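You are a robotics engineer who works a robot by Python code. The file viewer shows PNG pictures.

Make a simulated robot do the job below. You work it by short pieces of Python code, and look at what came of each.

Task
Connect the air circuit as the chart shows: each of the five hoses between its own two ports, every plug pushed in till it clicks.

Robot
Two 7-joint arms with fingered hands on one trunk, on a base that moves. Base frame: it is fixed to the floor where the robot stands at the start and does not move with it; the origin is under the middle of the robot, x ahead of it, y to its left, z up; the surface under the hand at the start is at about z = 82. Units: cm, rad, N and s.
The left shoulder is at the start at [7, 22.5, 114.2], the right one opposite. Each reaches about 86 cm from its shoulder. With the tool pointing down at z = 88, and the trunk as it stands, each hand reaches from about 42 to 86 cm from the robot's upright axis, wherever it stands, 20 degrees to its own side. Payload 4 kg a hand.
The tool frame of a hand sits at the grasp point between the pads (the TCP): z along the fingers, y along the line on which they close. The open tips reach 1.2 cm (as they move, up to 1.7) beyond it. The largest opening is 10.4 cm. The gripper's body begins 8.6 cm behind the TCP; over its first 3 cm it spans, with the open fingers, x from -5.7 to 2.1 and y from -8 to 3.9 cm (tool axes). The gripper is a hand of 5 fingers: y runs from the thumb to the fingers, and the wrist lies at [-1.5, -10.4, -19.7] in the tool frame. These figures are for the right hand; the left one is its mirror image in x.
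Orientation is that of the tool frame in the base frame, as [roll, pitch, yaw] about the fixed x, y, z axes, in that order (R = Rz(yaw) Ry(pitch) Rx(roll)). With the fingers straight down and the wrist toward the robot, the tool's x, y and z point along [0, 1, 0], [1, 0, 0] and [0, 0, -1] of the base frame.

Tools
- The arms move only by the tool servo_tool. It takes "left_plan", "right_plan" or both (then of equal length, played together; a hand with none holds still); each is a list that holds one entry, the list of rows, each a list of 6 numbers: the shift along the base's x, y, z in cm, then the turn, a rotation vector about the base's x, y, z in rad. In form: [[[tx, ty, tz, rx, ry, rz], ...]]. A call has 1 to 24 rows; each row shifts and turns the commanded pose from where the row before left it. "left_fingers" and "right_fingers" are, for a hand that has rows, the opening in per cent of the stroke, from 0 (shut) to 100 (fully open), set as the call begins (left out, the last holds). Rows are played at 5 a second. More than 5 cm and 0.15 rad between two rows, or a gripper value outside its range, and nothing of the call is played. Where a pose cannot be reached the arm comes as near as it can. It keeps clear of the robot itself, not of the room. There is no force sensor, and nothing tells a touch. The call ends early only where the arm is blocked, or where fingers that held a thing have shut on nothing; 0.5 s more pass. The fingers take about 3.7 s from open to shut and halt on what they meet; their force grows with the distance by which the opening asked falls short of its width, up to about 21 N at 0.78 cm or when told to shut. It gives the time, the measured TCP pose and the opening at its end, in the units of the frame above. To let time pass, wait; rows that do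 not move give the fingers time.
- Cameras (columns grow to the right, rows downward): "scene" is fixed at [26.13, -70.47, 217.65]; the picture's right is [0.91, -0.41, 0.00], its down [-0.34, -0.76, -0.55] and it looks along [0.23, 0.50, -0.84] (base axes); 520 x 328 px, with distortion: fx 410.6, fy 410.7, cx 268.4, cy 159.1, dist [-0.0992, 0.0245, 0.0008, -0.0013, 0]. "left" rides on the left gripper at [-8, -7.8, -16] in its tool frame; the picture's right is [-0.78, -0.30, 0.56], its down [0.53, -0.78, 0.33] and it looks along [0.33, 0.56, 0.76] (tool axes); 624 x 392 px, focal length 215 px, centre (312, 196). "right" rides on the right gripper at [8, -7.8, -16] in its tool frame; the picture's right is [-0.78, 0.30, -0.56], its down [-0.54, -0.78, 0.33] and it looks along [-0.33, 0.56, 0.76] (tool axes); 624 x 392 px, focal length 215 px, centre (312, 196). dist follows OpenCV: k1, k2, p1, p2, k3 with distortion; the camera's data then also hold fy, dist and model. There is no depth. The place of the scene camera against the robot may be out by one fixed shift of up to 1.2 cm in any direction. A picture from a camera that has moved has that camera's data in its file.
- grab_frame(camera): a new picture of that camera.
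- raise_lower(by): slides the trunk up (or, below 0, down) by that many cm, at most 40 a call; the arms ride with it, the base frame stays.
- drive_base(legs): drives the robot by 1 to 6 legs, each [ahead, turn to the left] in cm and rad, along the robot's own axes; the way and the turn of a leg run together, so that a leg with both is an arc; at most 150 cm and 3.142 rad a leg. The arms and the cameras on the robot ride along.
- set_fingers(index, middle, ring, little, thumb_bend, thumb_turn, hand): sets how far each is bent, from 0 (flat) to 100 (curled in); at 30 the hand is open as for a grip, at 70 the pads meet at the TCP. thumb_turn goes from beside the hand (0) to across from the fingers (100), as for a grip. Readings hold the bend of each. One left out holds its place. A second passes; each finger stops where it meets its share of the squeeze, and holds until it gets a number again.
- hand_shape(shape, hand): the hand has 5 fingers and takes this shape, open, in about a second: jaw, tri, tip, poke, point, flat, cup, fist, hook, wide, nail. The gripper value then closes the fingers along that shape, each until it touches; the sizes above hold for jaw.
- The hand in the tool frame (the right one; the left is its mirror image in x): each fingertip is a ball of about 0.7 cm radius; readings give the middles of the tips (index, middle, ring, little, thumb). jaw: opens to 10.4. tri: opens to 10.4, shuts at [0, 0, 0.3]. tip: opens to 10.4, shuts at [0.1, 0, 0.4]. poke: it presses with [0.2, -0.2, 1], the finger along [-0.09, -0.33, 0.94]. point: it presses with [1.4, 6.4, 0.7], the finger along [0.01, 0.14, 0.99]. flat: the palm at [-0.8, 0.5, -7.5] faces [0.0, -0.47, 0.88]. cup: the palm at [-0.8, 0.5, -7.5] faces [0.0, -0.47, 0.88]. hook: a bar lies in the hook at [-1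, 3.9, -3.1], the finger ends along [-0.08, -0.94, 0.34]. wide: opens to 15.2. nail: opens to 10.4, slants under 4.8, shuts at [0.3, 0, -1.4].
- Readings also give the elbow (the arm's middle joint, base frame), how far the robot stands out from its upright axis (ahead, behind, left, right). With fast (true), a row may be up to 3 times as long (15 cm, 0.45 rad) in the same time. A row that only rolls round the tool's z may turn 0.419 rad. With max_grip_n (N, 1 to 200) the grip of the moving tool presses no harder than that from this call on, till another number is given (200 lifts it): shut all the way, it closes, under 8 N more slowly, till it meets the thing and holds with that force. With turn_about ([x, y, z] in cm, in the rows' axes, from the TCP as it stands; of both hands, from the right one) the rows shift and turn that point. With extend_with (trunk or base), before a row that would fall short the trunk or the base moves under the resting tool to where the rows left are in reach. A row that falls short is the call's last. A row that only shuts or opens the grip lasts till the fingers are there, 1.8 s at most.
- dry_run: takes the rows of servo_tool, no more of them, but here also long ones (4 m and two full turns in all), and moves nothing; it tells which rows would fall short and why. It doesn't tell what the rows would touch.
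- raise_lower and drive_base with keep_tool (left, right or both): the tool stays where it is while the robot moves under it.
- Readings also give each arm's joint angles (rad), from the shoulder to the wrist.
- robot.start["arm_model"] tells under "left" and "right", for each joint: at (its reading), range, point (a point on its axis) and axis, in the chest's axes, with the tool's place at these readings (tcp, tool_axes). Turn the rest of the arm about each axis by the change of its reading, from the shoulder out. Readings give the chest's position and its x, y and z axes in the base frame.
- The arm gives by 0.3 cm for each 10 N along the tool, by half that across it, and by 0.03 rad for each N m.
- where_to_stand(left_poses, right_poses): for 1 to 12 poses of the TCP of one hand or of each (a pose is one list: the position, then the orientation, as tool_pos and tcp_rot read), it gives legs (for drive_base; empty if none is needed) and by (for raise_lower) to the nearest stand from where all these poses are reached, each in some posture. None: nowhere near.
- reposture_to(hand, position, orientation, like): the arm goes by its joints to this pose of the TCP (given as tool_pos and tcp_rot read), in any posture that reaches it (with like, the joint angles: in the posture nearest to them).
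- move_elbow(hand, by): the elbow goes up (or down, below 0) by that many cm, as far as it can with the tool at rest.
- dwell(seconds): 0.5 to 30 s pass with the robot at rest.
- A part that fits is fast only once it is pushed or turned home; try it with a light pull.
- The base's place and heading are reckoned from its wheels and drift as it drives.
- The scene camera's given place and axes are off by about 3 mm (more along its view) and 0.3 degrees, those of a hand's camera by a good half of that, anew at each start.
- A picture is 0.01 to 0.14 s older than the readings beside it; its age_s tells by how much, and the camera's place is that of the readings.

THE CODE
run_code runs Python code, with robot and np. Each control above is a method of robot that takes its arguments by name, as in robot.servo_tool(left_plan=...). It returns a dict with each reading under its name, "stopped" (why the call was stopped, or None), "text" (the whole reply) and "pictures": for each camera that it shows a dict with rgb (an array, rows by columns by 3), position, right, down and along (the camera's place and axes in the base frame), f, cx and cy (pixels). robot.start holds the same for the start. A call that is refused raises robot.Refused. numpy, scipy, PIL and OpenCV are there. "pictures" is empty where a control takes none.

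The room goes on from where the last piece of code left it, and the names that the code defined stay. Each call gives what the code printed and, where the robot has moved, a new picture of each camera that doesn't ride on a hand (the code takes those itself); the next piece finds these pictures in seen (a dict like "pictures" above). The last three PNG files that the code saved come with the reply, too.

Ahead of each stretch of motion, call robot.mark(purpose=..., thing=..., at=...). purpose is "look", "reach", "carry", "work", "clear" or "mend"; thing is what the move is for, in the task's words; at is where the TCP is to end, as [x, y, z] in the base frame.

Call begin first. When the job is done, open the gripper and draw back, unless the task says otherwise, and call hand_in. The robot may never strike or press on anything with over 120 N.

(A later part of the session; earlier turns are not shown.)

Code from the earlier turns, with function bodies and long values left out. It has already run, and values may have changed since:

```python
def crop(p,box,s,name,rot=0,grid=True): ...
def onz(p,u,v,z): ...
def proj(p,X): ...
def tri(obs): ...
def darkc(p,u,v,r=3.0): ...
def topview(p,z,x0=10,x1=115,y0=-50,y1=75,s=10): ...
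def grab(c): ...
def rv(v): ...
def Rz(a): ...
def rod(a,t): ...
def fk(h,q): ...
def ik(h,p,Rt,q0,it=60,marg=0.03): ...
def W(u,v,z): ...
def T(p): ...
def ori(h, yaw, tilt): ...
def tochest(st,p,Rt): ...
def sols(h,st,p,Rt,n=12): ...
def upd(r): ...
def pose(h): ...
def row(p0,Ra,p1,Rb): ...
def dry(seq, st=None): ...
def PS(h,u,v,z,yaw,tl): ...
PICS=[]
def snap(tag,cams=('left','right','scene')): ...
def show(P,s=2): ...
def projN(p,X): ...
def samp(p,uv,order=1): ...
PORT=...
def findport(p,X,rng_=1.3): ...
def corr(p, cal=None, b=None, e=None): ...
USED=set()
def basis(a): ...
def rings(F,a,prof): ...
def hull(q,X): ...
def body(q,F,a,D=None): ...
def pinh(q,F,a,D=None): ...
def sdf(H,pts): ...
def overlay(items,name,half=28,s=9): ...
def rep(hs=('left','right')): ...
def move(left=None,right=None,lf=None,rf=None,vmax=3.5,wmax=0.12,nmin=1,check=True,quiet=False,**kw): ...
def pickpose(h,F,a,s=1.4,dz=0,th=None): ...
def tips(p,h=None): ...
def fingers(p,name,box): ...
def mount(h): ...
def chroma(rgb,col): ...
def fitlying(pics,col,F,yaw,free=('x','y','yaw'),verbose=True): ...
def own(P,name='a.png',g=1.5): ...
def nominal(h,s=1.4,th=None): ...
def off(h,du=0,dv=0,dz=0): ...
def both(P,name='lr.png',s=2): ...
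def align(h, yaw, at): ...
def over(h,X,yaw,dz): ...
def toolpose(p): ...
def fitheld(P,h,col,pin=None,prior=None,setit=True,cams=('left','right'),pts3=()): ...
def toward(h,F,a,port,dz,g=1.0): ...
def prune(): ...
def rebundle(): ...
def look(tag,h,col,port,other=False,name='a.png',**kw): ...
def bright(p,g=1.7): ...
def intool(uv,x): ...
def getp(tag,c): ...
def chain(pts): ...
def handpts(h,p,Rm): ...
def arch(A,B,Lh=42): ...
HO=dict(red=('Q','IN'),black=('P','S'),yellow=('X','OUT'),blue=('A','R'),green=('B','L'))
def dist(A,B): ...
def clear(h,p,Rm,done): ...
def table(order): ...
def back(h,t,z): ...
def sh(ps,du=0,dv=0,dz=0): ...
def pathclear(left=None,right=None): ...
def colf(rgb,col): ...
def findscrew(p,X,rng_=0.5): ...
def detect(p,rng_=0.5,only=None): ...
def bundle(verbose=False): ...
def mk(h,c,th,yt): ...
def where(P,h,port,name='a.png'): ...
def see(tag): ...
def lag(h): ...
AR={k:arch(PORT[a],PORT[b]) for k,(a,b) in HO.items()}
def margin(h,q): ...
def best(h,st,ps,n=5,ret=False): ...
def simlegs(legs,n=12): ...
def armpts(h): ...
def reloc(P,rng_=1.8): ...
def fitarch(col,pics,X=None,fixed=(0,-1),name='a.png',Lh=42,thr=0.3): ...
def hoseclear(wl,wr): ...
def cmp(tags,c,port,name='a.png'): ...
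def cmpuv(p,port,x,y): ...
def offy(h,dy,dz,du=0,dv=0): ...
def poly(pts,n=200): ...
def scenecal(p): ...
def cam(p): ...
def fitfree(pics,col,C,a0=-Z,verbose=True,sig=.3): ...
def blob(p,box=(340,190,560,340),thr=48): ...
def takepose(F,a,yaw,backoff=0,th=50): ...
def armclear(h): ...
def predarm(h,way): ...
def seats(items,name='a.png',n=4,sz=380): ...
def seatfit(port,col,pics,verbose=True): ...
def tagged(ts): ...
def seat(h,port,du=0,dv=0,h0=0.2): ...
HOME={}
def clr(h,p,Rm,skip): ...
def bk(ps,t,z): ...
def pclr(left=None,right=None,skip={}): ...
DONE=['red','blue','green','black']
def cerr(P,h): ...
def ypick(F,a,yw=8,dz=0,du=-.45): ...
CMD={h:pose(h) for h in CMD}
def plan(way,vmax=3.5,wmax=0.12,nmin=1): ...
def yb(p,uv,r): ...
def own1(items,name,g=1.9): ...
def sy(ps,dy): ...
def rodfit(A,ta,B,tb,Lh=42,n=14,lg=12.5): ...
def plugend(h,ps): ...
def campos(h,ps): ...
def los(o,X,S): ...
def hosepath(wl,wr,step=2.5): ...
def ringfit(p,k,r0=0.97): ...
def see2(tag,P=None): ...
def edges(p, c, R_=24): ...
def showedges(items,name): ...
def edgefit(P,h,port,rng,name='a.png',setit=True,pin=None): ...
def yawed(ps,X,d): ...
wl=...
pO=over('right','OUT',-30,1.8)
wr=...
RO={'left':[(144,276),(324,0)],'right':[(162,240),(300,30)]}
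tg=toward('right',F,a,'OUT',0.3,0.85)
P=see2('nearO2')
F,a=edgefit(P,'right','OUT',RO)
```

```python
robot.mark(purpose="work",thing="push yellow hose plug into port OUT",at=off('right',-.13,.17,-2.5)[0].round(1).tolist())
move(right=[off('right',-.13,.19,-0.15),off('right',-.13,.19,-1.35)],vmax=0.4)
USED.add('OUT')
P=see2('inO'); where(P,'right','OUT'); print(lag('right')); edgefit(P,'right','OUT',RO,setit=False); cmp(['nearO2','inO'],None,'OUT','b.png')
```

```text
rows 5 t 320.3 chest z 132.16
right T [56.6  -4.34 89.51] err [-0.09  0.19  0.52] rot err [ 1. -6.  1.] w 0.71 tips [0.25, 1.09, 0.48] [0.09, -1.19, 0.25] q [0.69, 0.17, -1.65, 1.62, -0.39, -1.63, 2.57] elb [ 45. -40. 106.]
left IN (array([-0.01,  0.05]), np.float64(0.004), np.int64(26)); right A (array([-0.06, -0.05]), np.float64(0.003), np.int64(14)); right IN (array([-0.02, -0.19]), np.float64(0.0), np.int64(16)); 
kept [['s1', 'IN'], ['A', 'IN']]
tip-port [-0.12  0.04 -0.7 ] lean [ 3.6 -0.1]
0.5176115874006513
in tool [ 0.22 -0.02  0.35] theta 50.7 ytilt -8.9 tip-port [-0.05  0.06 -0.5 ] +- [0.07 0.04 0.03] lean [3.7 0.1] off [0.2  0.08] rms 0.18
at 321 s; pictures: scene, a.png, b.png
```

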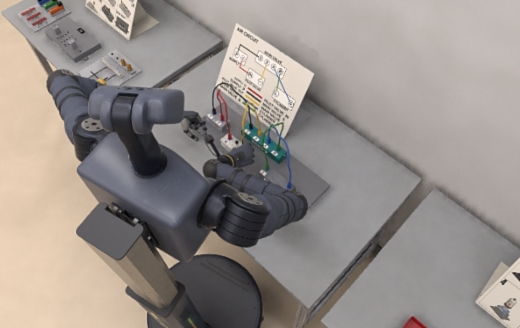

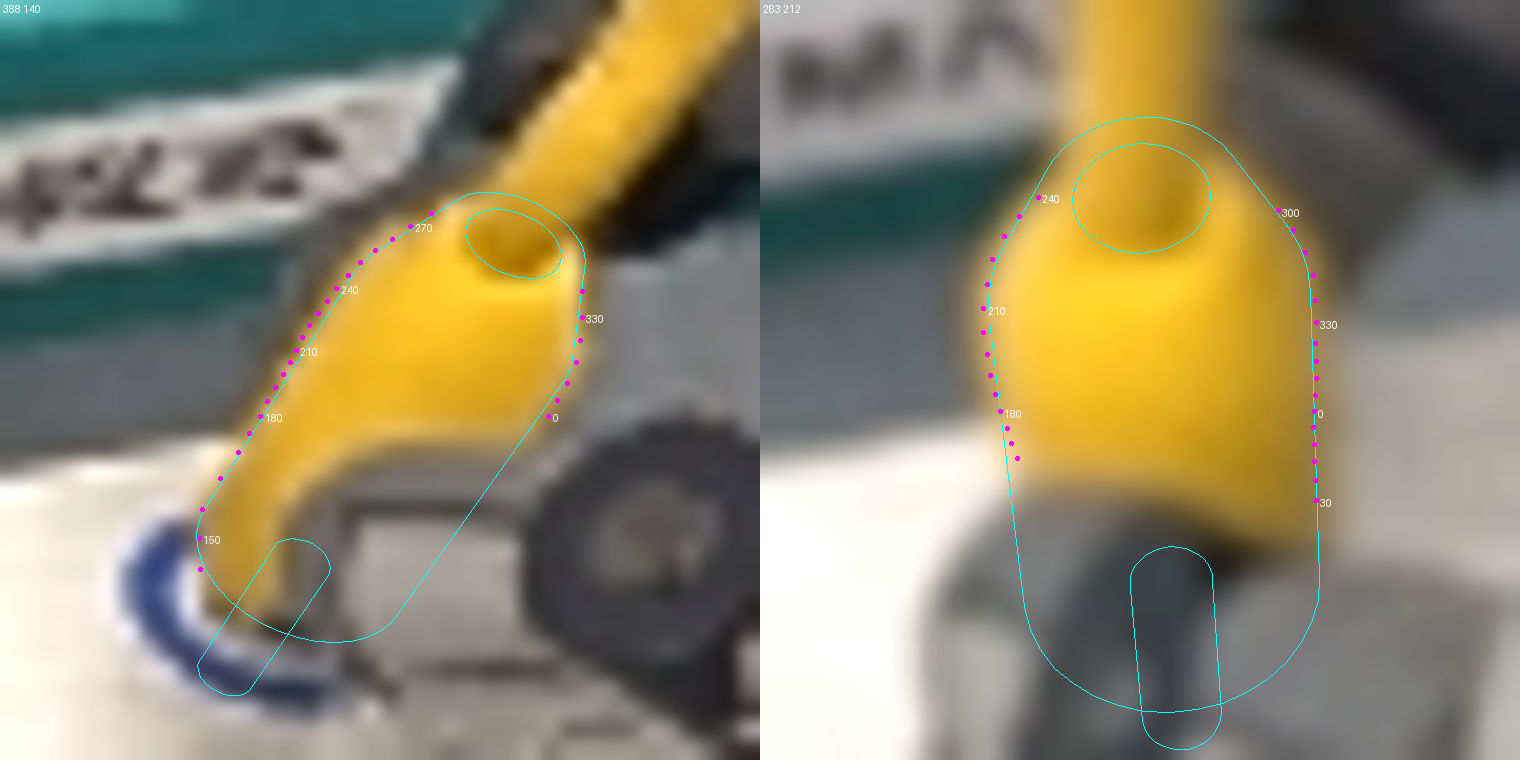

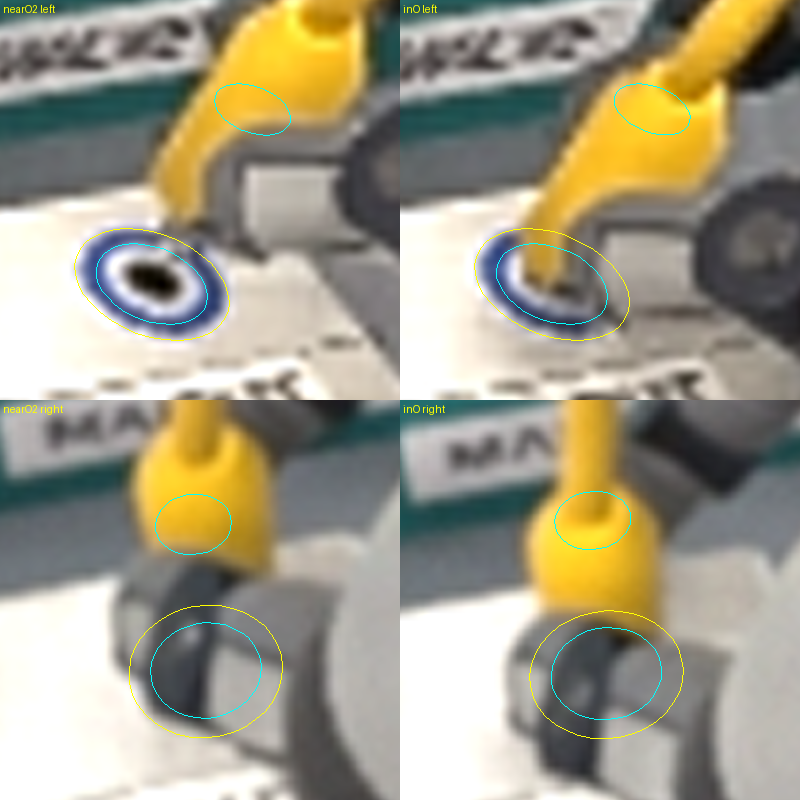

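```python
move(right=off('right',0.04,0.0,-1.35),vmax=0.4)
P=see2('pressO'); where(P,'right','OUT'); print(lag('right')); edgefit(P,'right','OUT',RO,setit=False); cmp(['nearO2','inO','pressO'],None,'OUT','b.png'); HOME['right']=CMD['right']
```

```text
rows 5 t 322.0 chest z 132.21
right T [56.75 -4.4  88.7 ] err [0.02 0.12 1.06] rot err [  8. -15.  -2.] w 0.71 tips [0.08, 1.24, 0.48] [0.31, -0.99, 0.18] q [0.67, 0.16, -1.65, 1.59, -0.42, -1.61, 2.59] elb [ 45. -40. 106.]
left IN (array([-0.04, -0.03]), np.float64(0.002), np.int64(26)); right S (array([-0.02,  0.03]), np.float64(0.014), np.int64(21)); right A (array([-0.01,  0.05]), np.float64(0.002), np.int64(18)); right IN (array([0.07, 0.03]), np.float64(-0.001), np.int64(24)); 
kept [['s1', 'IN'], ['S', 'A', 'IN']]
tip-port [ 0.06  0.08 -1.53] lean [4.2 0.2]
1.0576115874006433
in tool [0.41 0.11 0.12] theta 48.1 ytilt -11.4 tip-port [ 0.01  0.01 -1.03] +- [0.07 0.04 0.04] lean [ 0.8 -0.5] off [0.28 0.06] rms 0.51
at 322 s; pictures: scene, a.png, b.png
```

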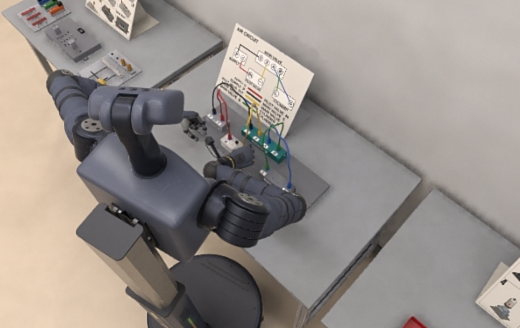

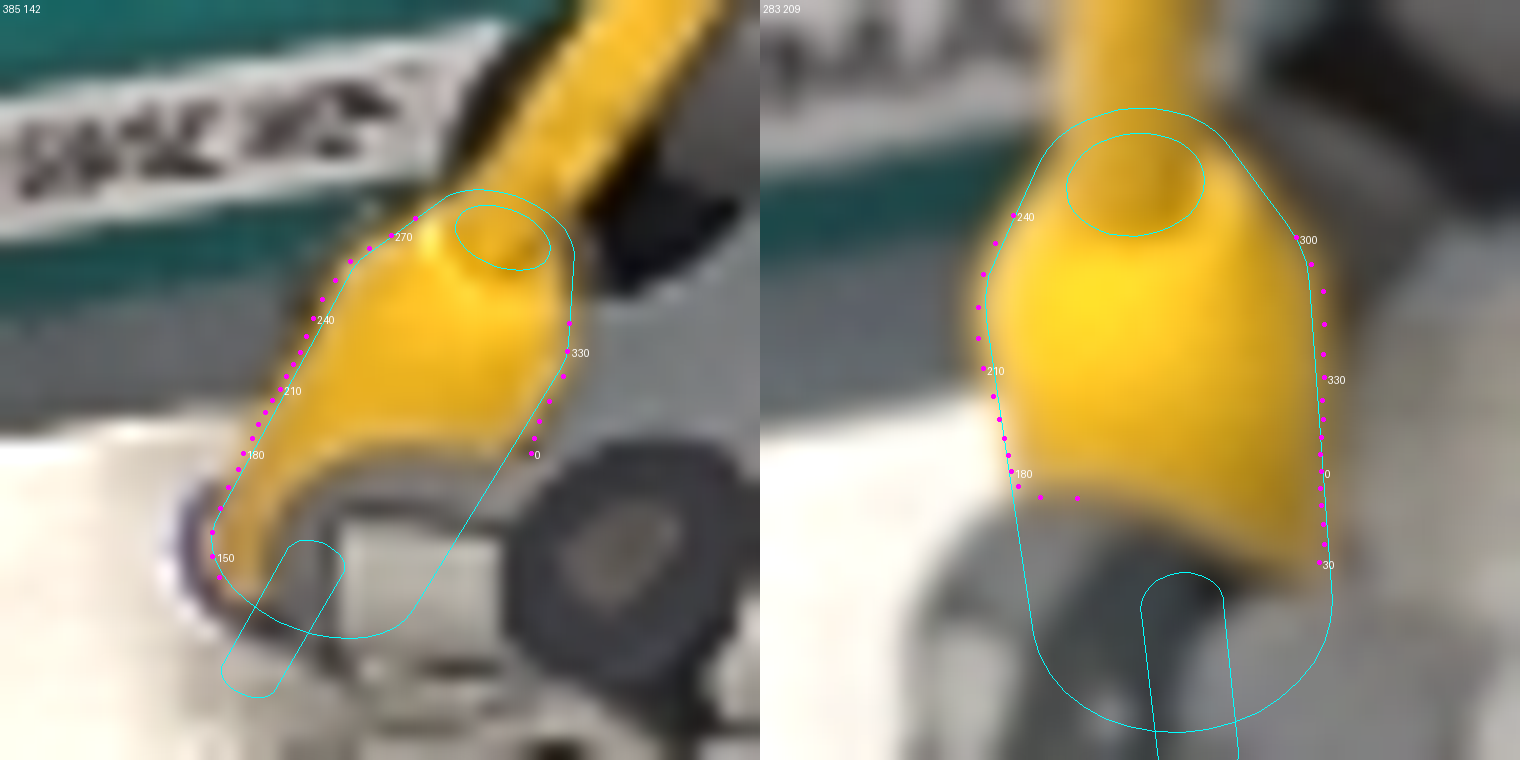

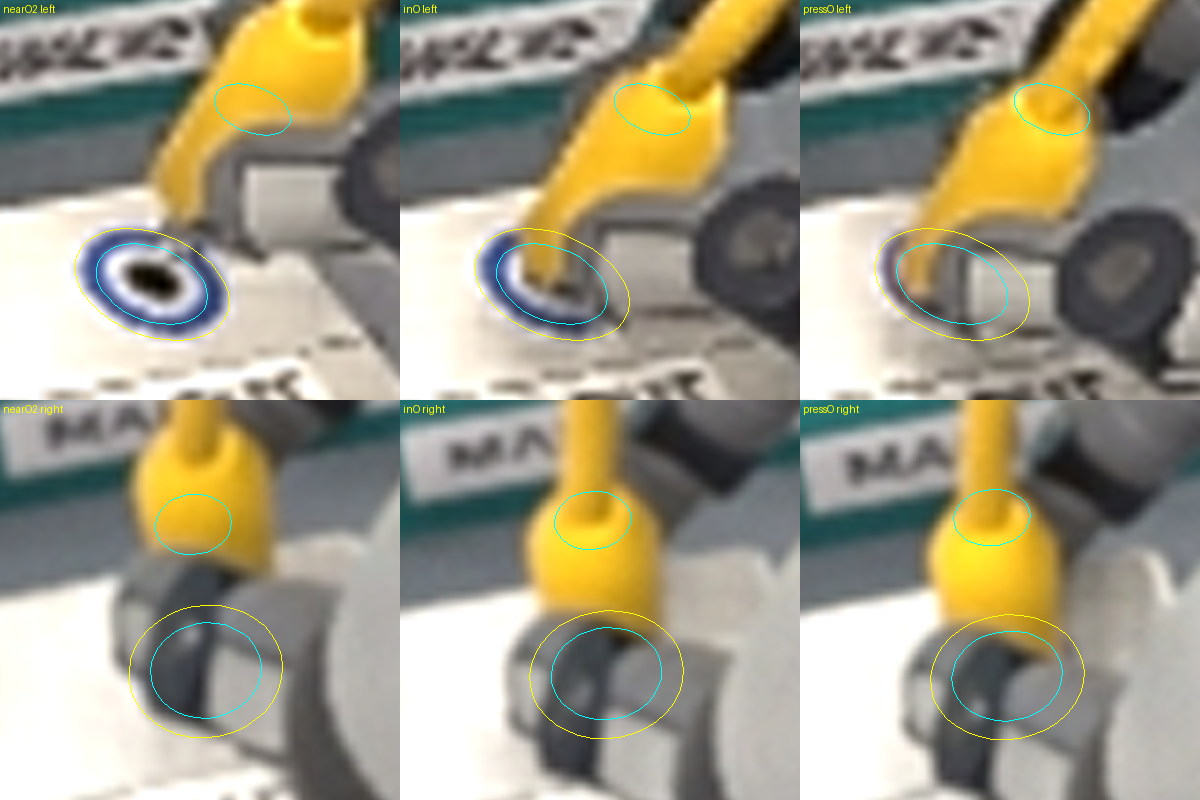

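```python
RO={'left':[(144,276),(324,354)],'right':[(180,240),(300,24)]}
move(right=offy('right',0.15,1.42),vmax=0.45)
P=see2('pullO'); where(P,'right','OUT'); print(lag('right')); edgefit(P,'right','OUT',RO,setit=False)
if pose('right')[0][2]<89.4:
    move(right=sh(HOME['right'],-0.04,0.02,-0.12),vmax=.45)
    P=see2('push2O'); where(P,'right','OUT'); print(lag('right')); edgefit(P,'right','OUT',RO,setit=False); cmp(['inO','pressO','pullO','push2O'],None,'OUT','b.png')
else: cmp(['inO','pressO','pullO'],None,'OUT','b.png')
```

```text
rows 5 t 323.4 chest z 132.03
right T [56.89 -4.45 88.96] err [ 0.03  0.15 -0.1 ] rot err [-5.  1.  0.] w 0.7 tips [0.15, 1.24, 0.53] [0.17, -1.24, 0.16] q [0.68, 0.17, -1.64, 1.61, -0.4, -1.62, 2.56] elb [ 45. -40. 107.]
left IN (array([-0.1 ,  0.02]), np.float64(0.002), np.int64(24)); right S (array([-0.11,  0.04]), np.float64(0.006), np.int64(19)); right A (array([-0.04,  0.06]), np.float64(0.007), np.int64(18)); right IN (array([-0.07,  0.05]), np.float64(-0.002), np.int64(25)); 
kept [['s1', 'IN'], ['S', 'A', 'IN']]
tip-port [ 0.06  0.01 -1.26] lean [ 3.1 -0.5]
-0.10238841259936748
in tool [ 0.17 -0.06  0.29] theta 50.5 ytilt -10.7 tip-port [-0.02  0.02 -1.08] +- [0.09 0.07 0.03] lean [1.6 0.5] off [0.09 0.12] rms 0.15
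rows 5 t 324.8 chest z 132.05
right T [56.68 -4.43 88.7 ] err [-0.01  0.07  1.18] rot err [  8. -13.  -1.] w 0.77 tips [0.15, 1.21, 0.45] [0.21, -1.14, 0.21] q [0.68, 0.16, -1.66, 1.59, -0.41, -1.61, 2.59] elb [ 45. -40. 107.]
left IN (array([-0.09,  0.02]), np.float64(0.002), np.int64(25)); right S (array([-0.07,  0.03]), np.float64(0.026), np.int64(22)); right A (array([-0.06,  0.06]), np.float64(0.003), np.int64(18)); right IN (array([-0.01,  0.01]), np.float64(-0.001), np.int64(24)); 
kept [['s1', 'IN'], ['S', 'A', 'IN']]
tip-port [ 0.07  0.03 -1.62] lean [4.2 0.2]
1.1776115874006479
in tool [0.48 0.06 0.08] theta 48.8 ytilt -12.5 tip-port [-0.05  0.07 -1.05] +- [0.07 0.05 0.03] lean [0.2 0.6] off [0.19 0.23] rms 0.25
at 325 s; pictures: scene, a.png, b.png
```

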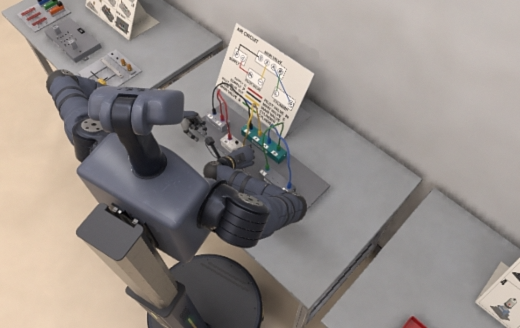

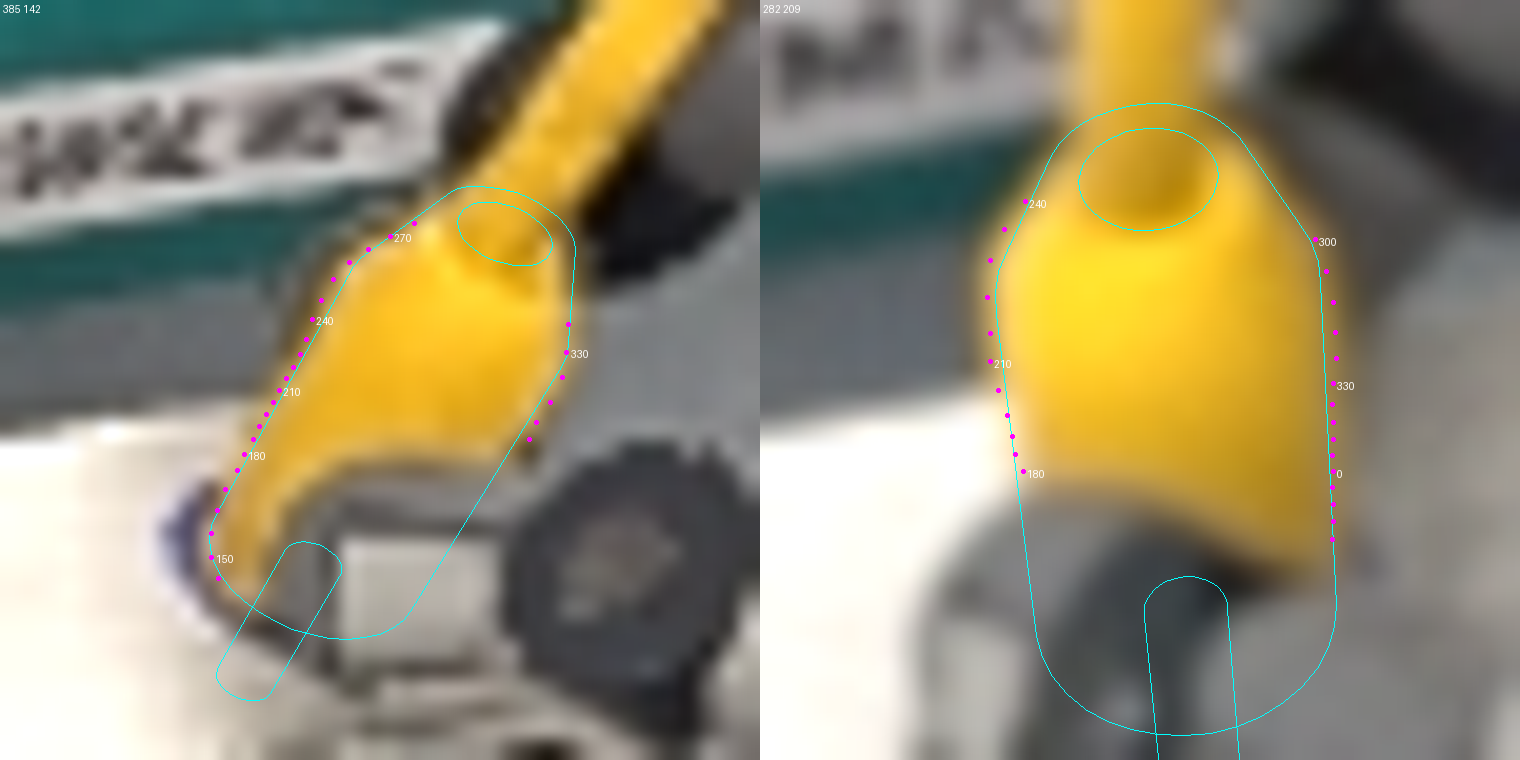

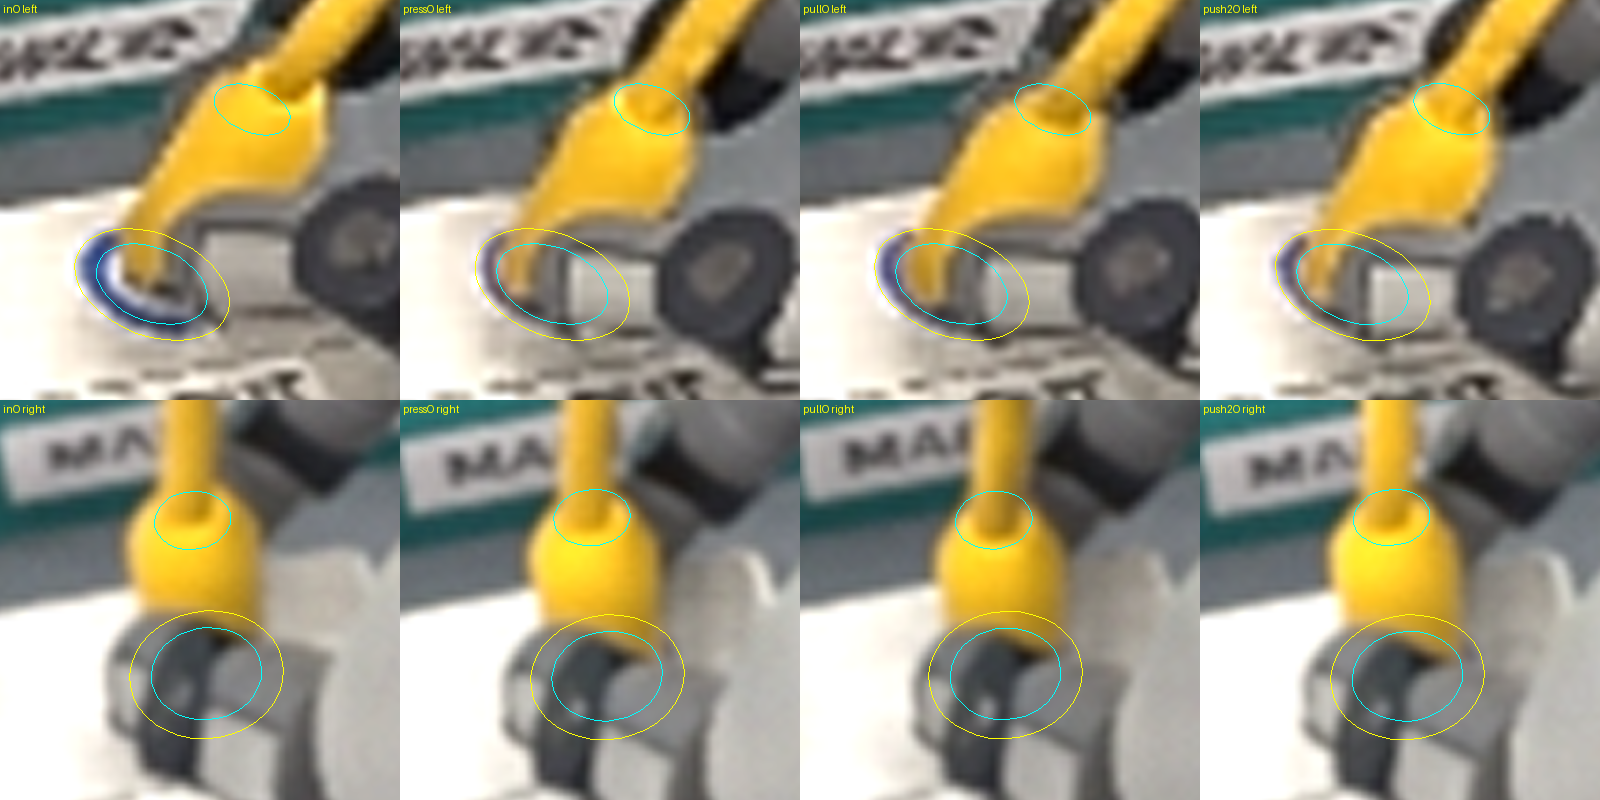

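```python
robot.mark(purpose="clear",thing="yellow hose plug in port OUT",at=off('right',0,0,1.0)[0].round(1).tolist())
move(right=offy('right',0.1,1.05),rf=27,vmax=.6,nmin=2)
P=see2('relO'); cmp(['pressO','push2O','relO'],None,'OUT','b.png')
edgefit(P,'right','OUT',{'left':[(324,276)],'right':[(300,240)]},setit=False)
seats([(P['left'],k) for k in ('Q','IN','OUT','S','A')]+[(P['right'],k) for k in ('P','Q','IN','OUT','S','X','R')],'c.png',n=6,sz=260)
```

```text
rows 3 t 326.2 chest z 132.04
right T [56.81 -4.54 88.74] err [0.03 0.01 0.17] rot err [-4. -1. -0.] w 2.76 tips [-0.04, 2.12, 0.44] [0.2, -2.16, 0.15] q [0.68, 0.17, -1.65, 1.61, -0.4, -1.62, 2.57] elb [ 45. -40. 106.]
left IN (array([-0.12,  0.05]), np.float64(0.004), np.int64(23)); right S (array([-0.01,  0.03]), np.float64(0.017), np.int64(21)); right IN (array([0.05, 0.04]), np.float64(-0.001), np.int64(25)); 
kept [['s1', 'IN'], ['s4', 'S', 'IN']]
in tool [0.3  0.1  0.39] theta 48.9 ytilt -10.9 tip-port [ 0.06 -0.07 -1.08] +- [0.03 0.02 0.02] lean [ 0.8 -0.9] off [-0.04  0.02] rms 0.5
at 326 s; pictures: scene, b.png, a.png, c.png
```

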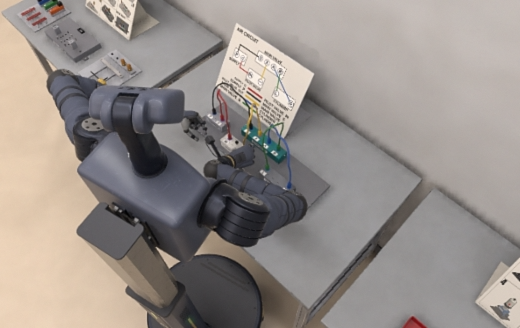

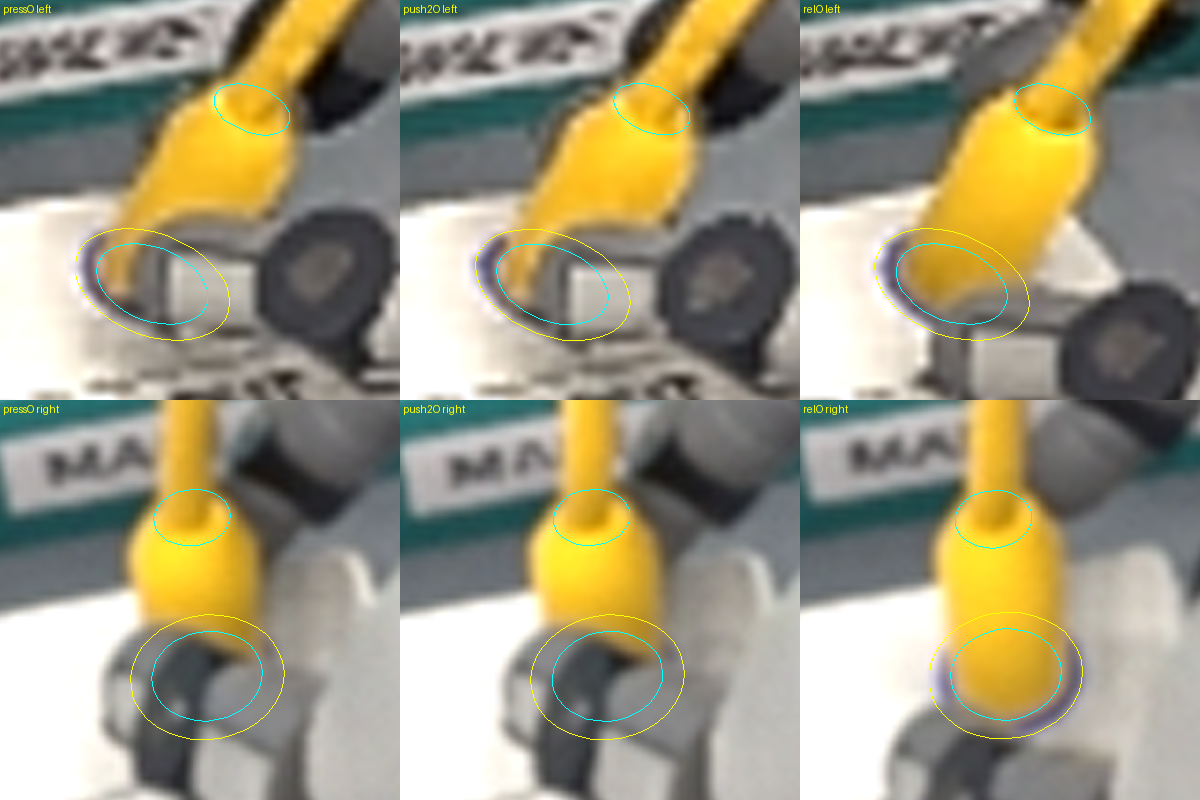

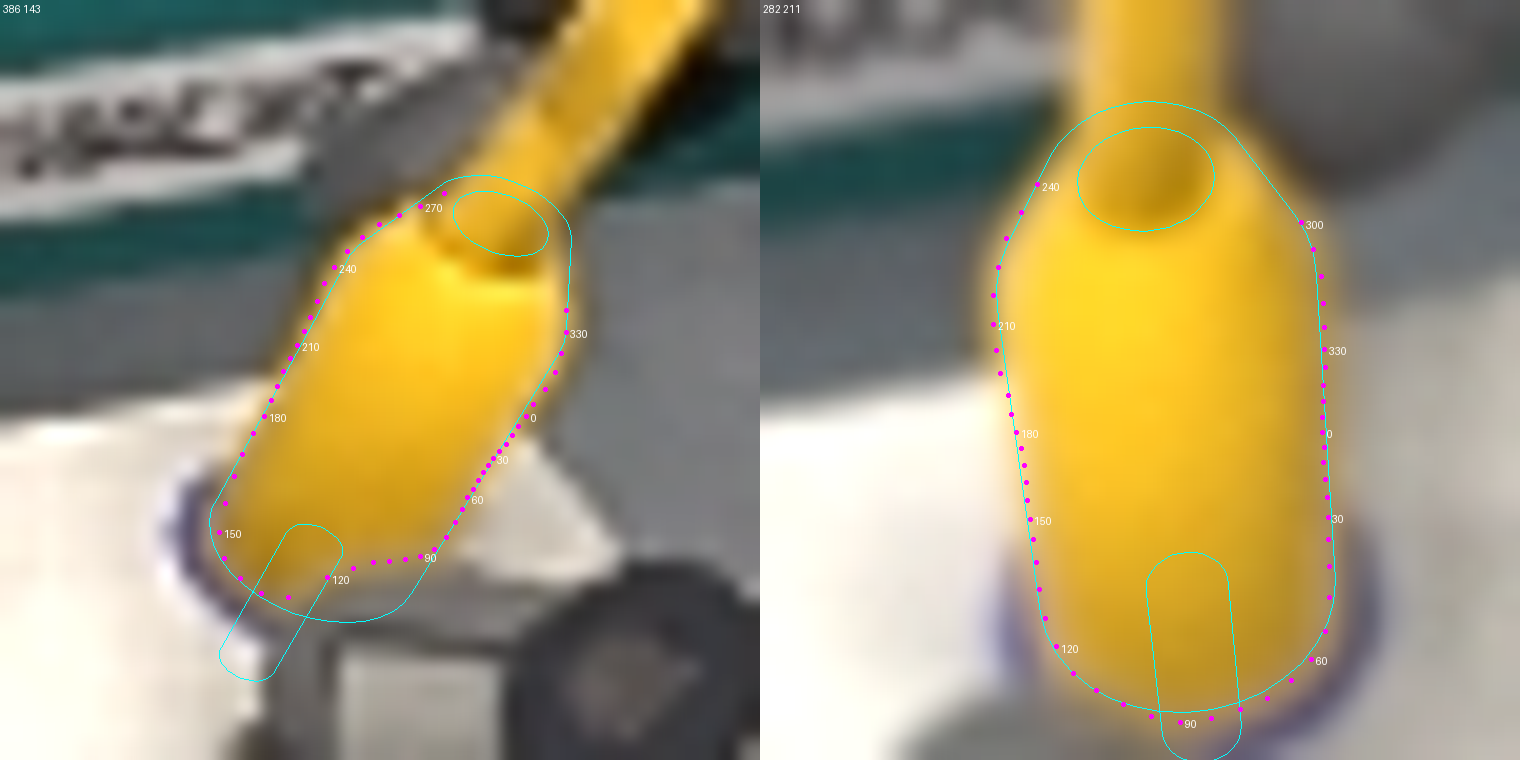

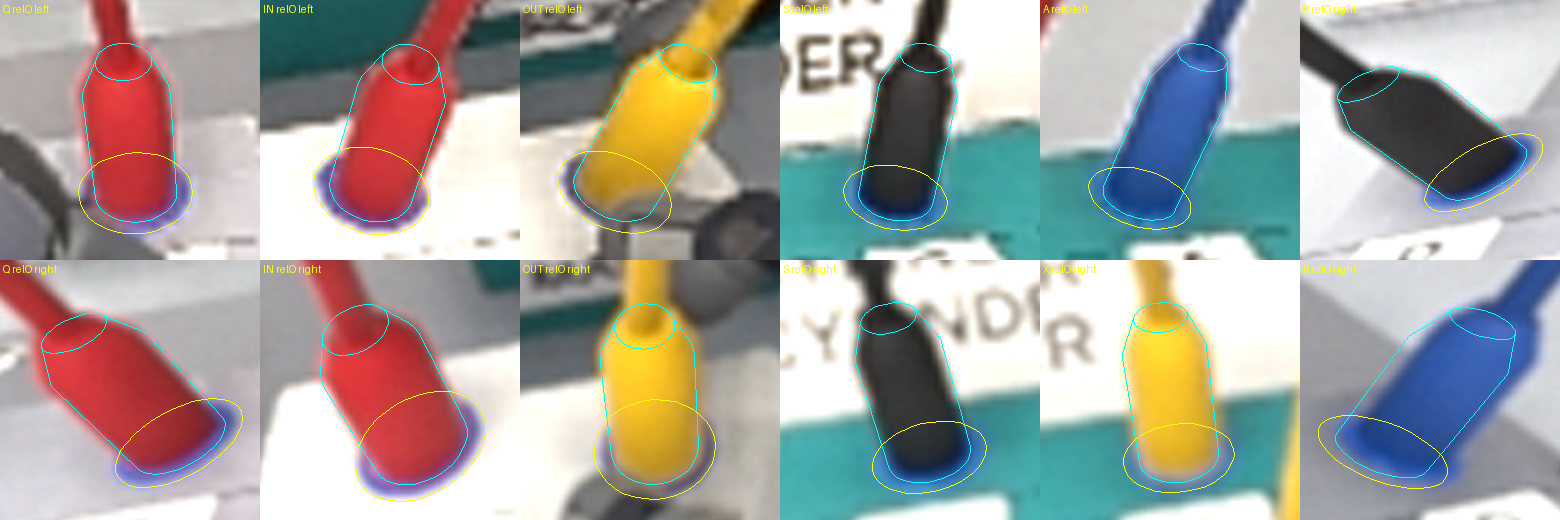

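```python
AR['yellow']=fitarch('yellow',[P['left'],P['right'],P['scene']],name='c.png'); DONE.append('yellow')
wr=[back('right',3.5,1.8),PS('right',49,-12,92,-20,-40),PS('right',44,-19,91,-8,-40)]
wl=[off('left',-.5,0,.2),off('left',-2.5,-1,.4),PS('left',44,8.5,91,4,-40)]
pclr(wl,wr,{'right':'OUT'})
robot.mark(purpose="clear",thing="air circuit",at=wr[-1][0].round(1).tolist())
move(left=wl,right=wr,lf=60,rf=60,vmax=2.5)
P=see2('final'); both(P)
seats([(P['left'],k) for k in ('P','Q','IN','OUT','S','X','A','B','L','R')],'a.png',n=5,sz=310)
seats([(P['right'],k) for k in ('P','Q','IN','OUT','S','X','A','B','L','R')],'b.png',n=5,sz=310)
```

```text
left hard [8.2, 8.4, 8.5, 8.8, 9.0, 9.2, 9.5, 9.7, 9.9, 10.2, 10.4, 10.5] 
   soft [8.3, 8.5, 8.8, 9.2, 9.4, 9.6, 9.8, 10.0, 10.2, 10.3, 10.5, 10.6]
right hard [2.8, 4.4, 5.0, 5.3, 5.8, 6.0, 6.3, 6.8, 7.6, 8.5, 9.5, 10.1] 
   soft [2.2, 2.7, 3.2, 3.2, 3.5, 4.1, 4.9, 6.0, 7.1, 8.3, 9.6, 10.3]
hand-hand [14.0, 15.0, 16.0, 16.9, 17.8, 18.7, 19.8, 20.9, 22.1, 23.3, 24.5, 25.2]
rows 10 t 328.7 chest z 132.07
left T [43.97  8.33 91.07] err [-0.03 -0.17  0.07] rot err [-4.  1. -1.] w 6.11 tips [-0.02, 3.83, 0.48] [-0.03, -3.99, 0.34] q [0.98, 1.28, -1.83, 1.94, 0.14, 0.03, 1.81] elb [ 12.  33. 125.]
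right T [ 44.04 -19.04  91.19] err [ 0.04 -0.04  0.19] rot err [-5. -6. -2.] w 6.17 tips [-0.02, 3.72, 0.52] [-0.07, -3.89, 0.29] q [0.57, 0.78, -1.79, 2.3, -0.51, -1.36, 2.5] elb [ 42. -60. 111.]
left IN (array([-0.08,  0.  ]), np.float64(0.003), np.int64(15)); 
kept [['IN'], []]
at 329 s; pictures: scene, lr.png, a.png, b.png
```

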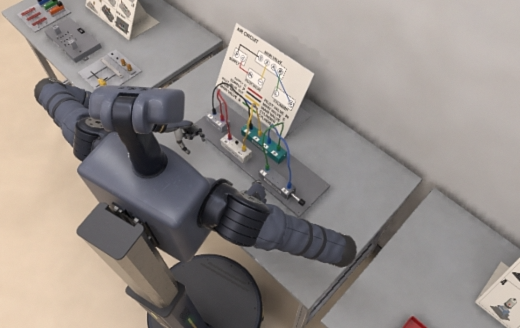

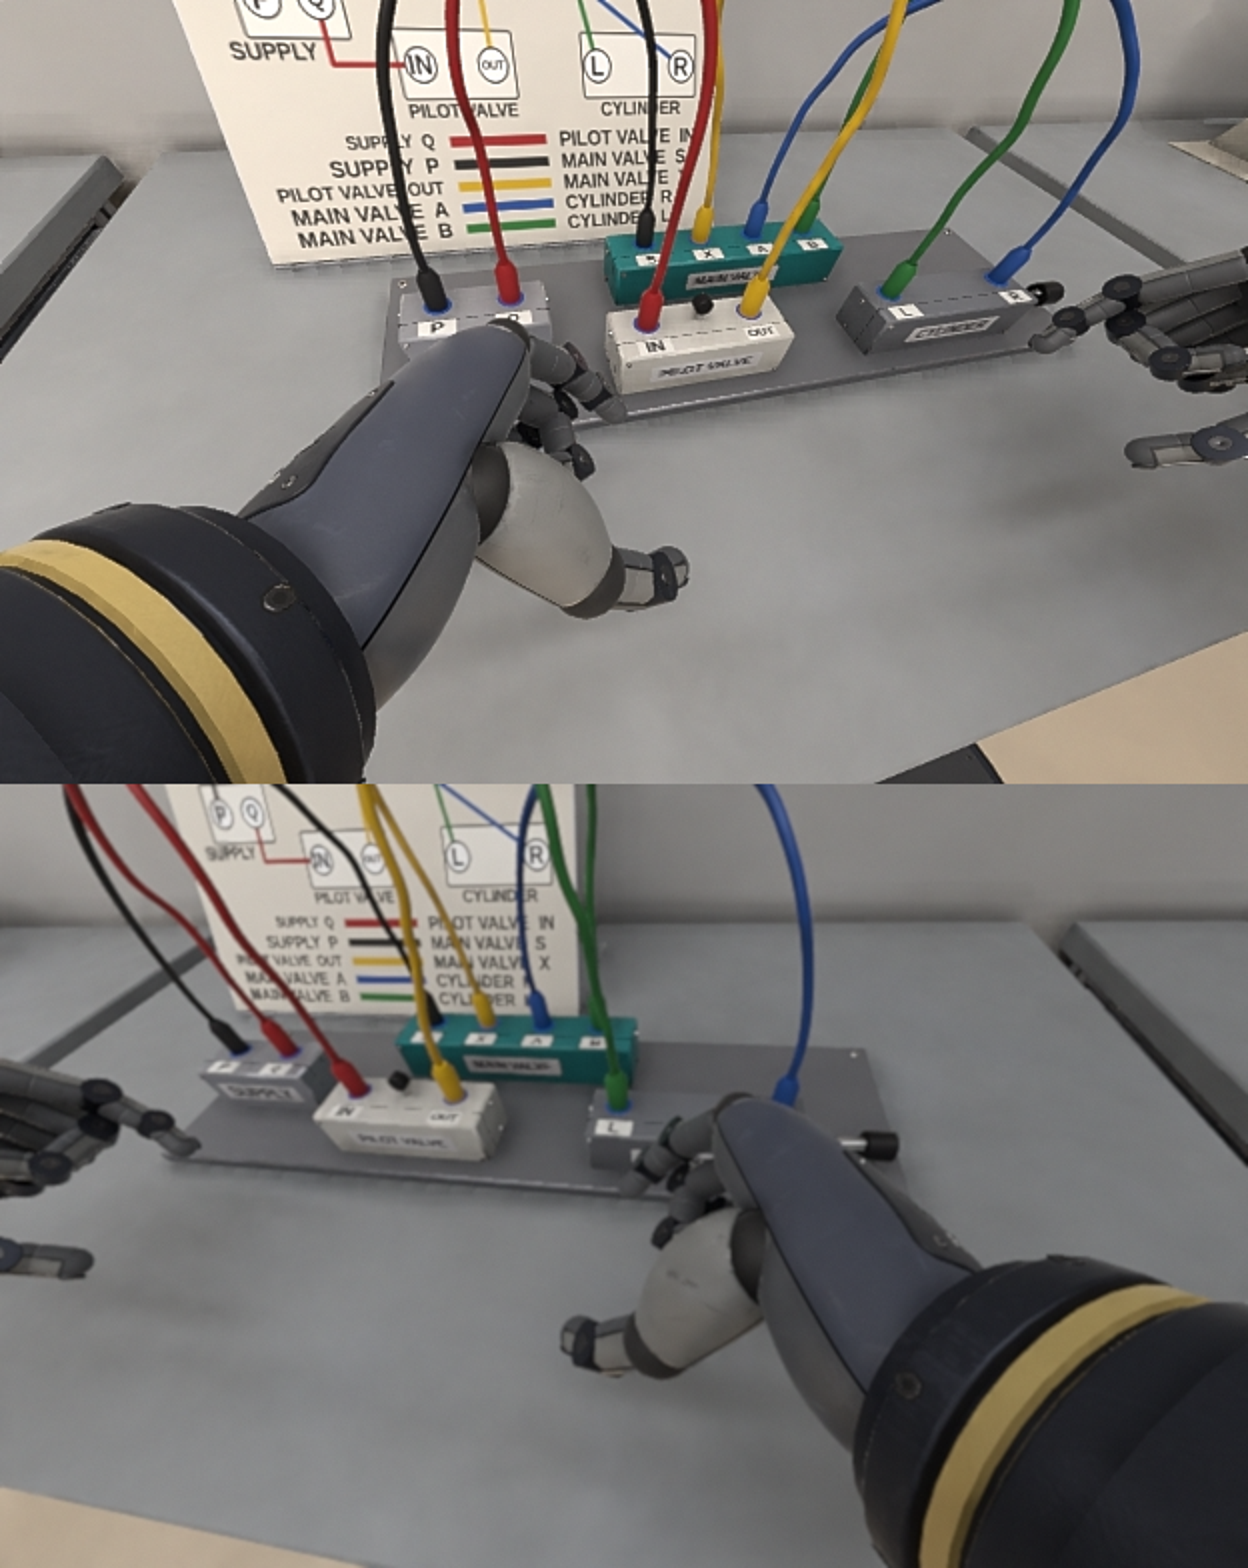

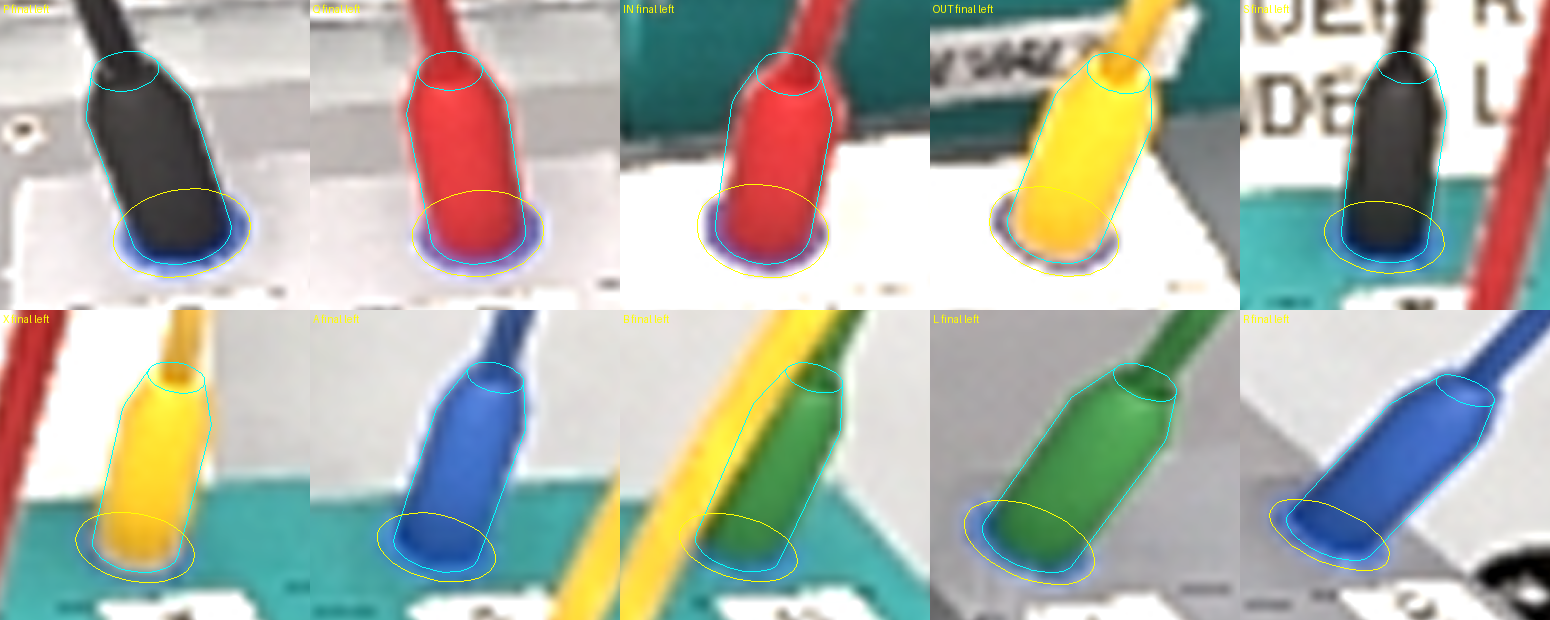

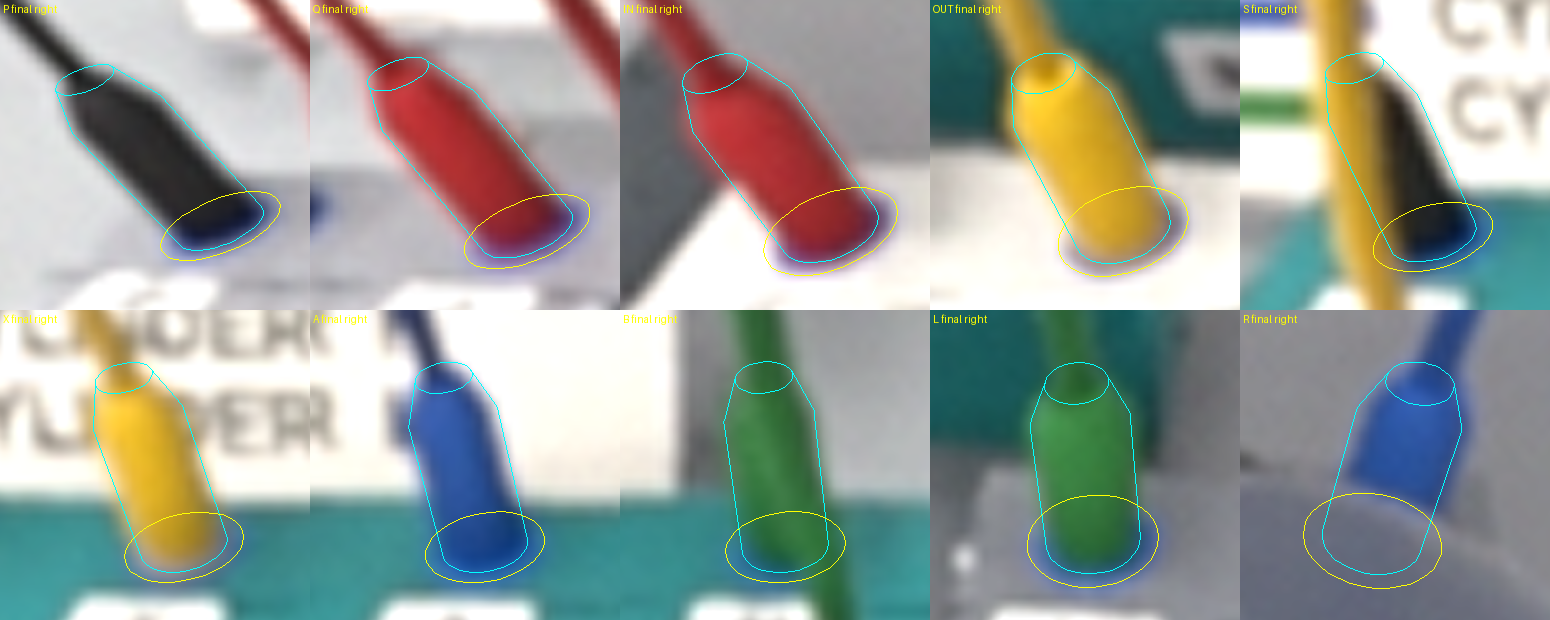

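```python
recent=['reB5','preYellow','liftYellow','hangY','hY3','takeY','slipY','hY5','tookY','nearO','nearO2','pressO','relO','final']
pics=[p for p in PICS if p['tag'] in recent and p['cam']!='scene' and 'obs' in p]
for col,ks in HO.items():
    for k in ks:
        pp=[p for p in pics if col!='yellow' or p['tag'] in (('nearO','nearO2','pressO','relO','final') if k=='X' else ('final',))]
        pp=[dict(p,obs={'a':0,'b':0}) if p['tag']=='final' else p for p in pp]
        try: seatfit(k,col,pp)
        except Exception as e: print(k,'no views',e)
crop(P['scene'],(180,10,340,220),5,'a.png'); crop(robot.start['pictures']['scene'],(180,10,340,220),5,'b.png')
```

```text
Q height 0.14 lean [1.5 0.1] off [0.05 0.18] ['reB5r', 'preYellowl', 'hY3l', 'takeYl', 'slipYl', 'hY5l', 'tookYl', 'nearOl', 'nearOr', 'nearO2l', 'nearO2r', 'pressOl', 'pressOr', 'relOl', 'relOr', 'finall', 'finalr']
IN height 0.09 lean [1.7 2.4] off [0.01 0.14] ['reB5l', 'preYellowl', 'hY3l', 'takeYl', 'slipYl', 'hY5l', 'tookYl', 'nearOl', 'nearO2l', 'nearO2r', 'pressOl', 'pressOr', 'relOl', 'relOr', 'finall', 'finalr']
P height 0.03 lean [0.6 0.6] off [-0.    0.11] ['preYellowl', 'hY3l', 'takeYl', 'slipYl', 'hY5l', 'tookYl', 'nearOr', 'nearO2r', 'pressOr', 'relOr', 'finall', 'finalr']
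S height -0.04 lean [ 0.5 -1.1] off [-0.2 -0.1] ['reB5l', 'hY3l', 'takeYl', 'slipYl', 'hY5l', 'tookYl', 'nearOl', 'nearOr', 'nearO2l', 'nearO2r', 'pressOl', 'relOl', 'relOr', 'finall']
X height 0.11 lean [ 0.6 -0.4] off [0.11 0.25] ['nearOr', 'nearO2r', 'pressOr', 'relOr', 'finall', 'finalr']
OUT height 0.02 lean [-0.  -0.3] off [-0.1   0.11] ['finall', 'finalr']
A height 0.11 lean [ 2.5 -0.7] off [0.23 0.02] ['reB5l', 'preYellowl', 'liftYellowl', 'hY3l', 'takeYl', 'slipYl', 'hY5l', 'tookYl', 'nearOl', 'nearO2l', 'nearO2r', 'pressOl', 'pressOr', 'relOl', 'relOr', 'finall', 'finalr']
R height 0.07 lean [-1.4  2.2] off [-0.21 -0.17] ['preYellowl', 'liftYellowl', 'takeYl', 'slipYl', 'hY5l', 'tookYl', 'nearOr', 'nearO2r', 'pressOr', 'finall']
B height 0.01 lean [ 0.4 -0.1] off [0.18 0.24] ['reB5l', 'preYellowl', 'liftYellowl', 'takeYl', 'slipYl', 'hY5l', 'tookYl', 'nearO2l', 'pressOl', 'relOl', 'finalr']
L height -0.02 lean [0.5 0.1] off [ 0.12 -0.04] ['preYellowl', 'hY3l', 'hY5l', 'finall', 'finalr']
at 329 s; pictures: a.png, b.png
```

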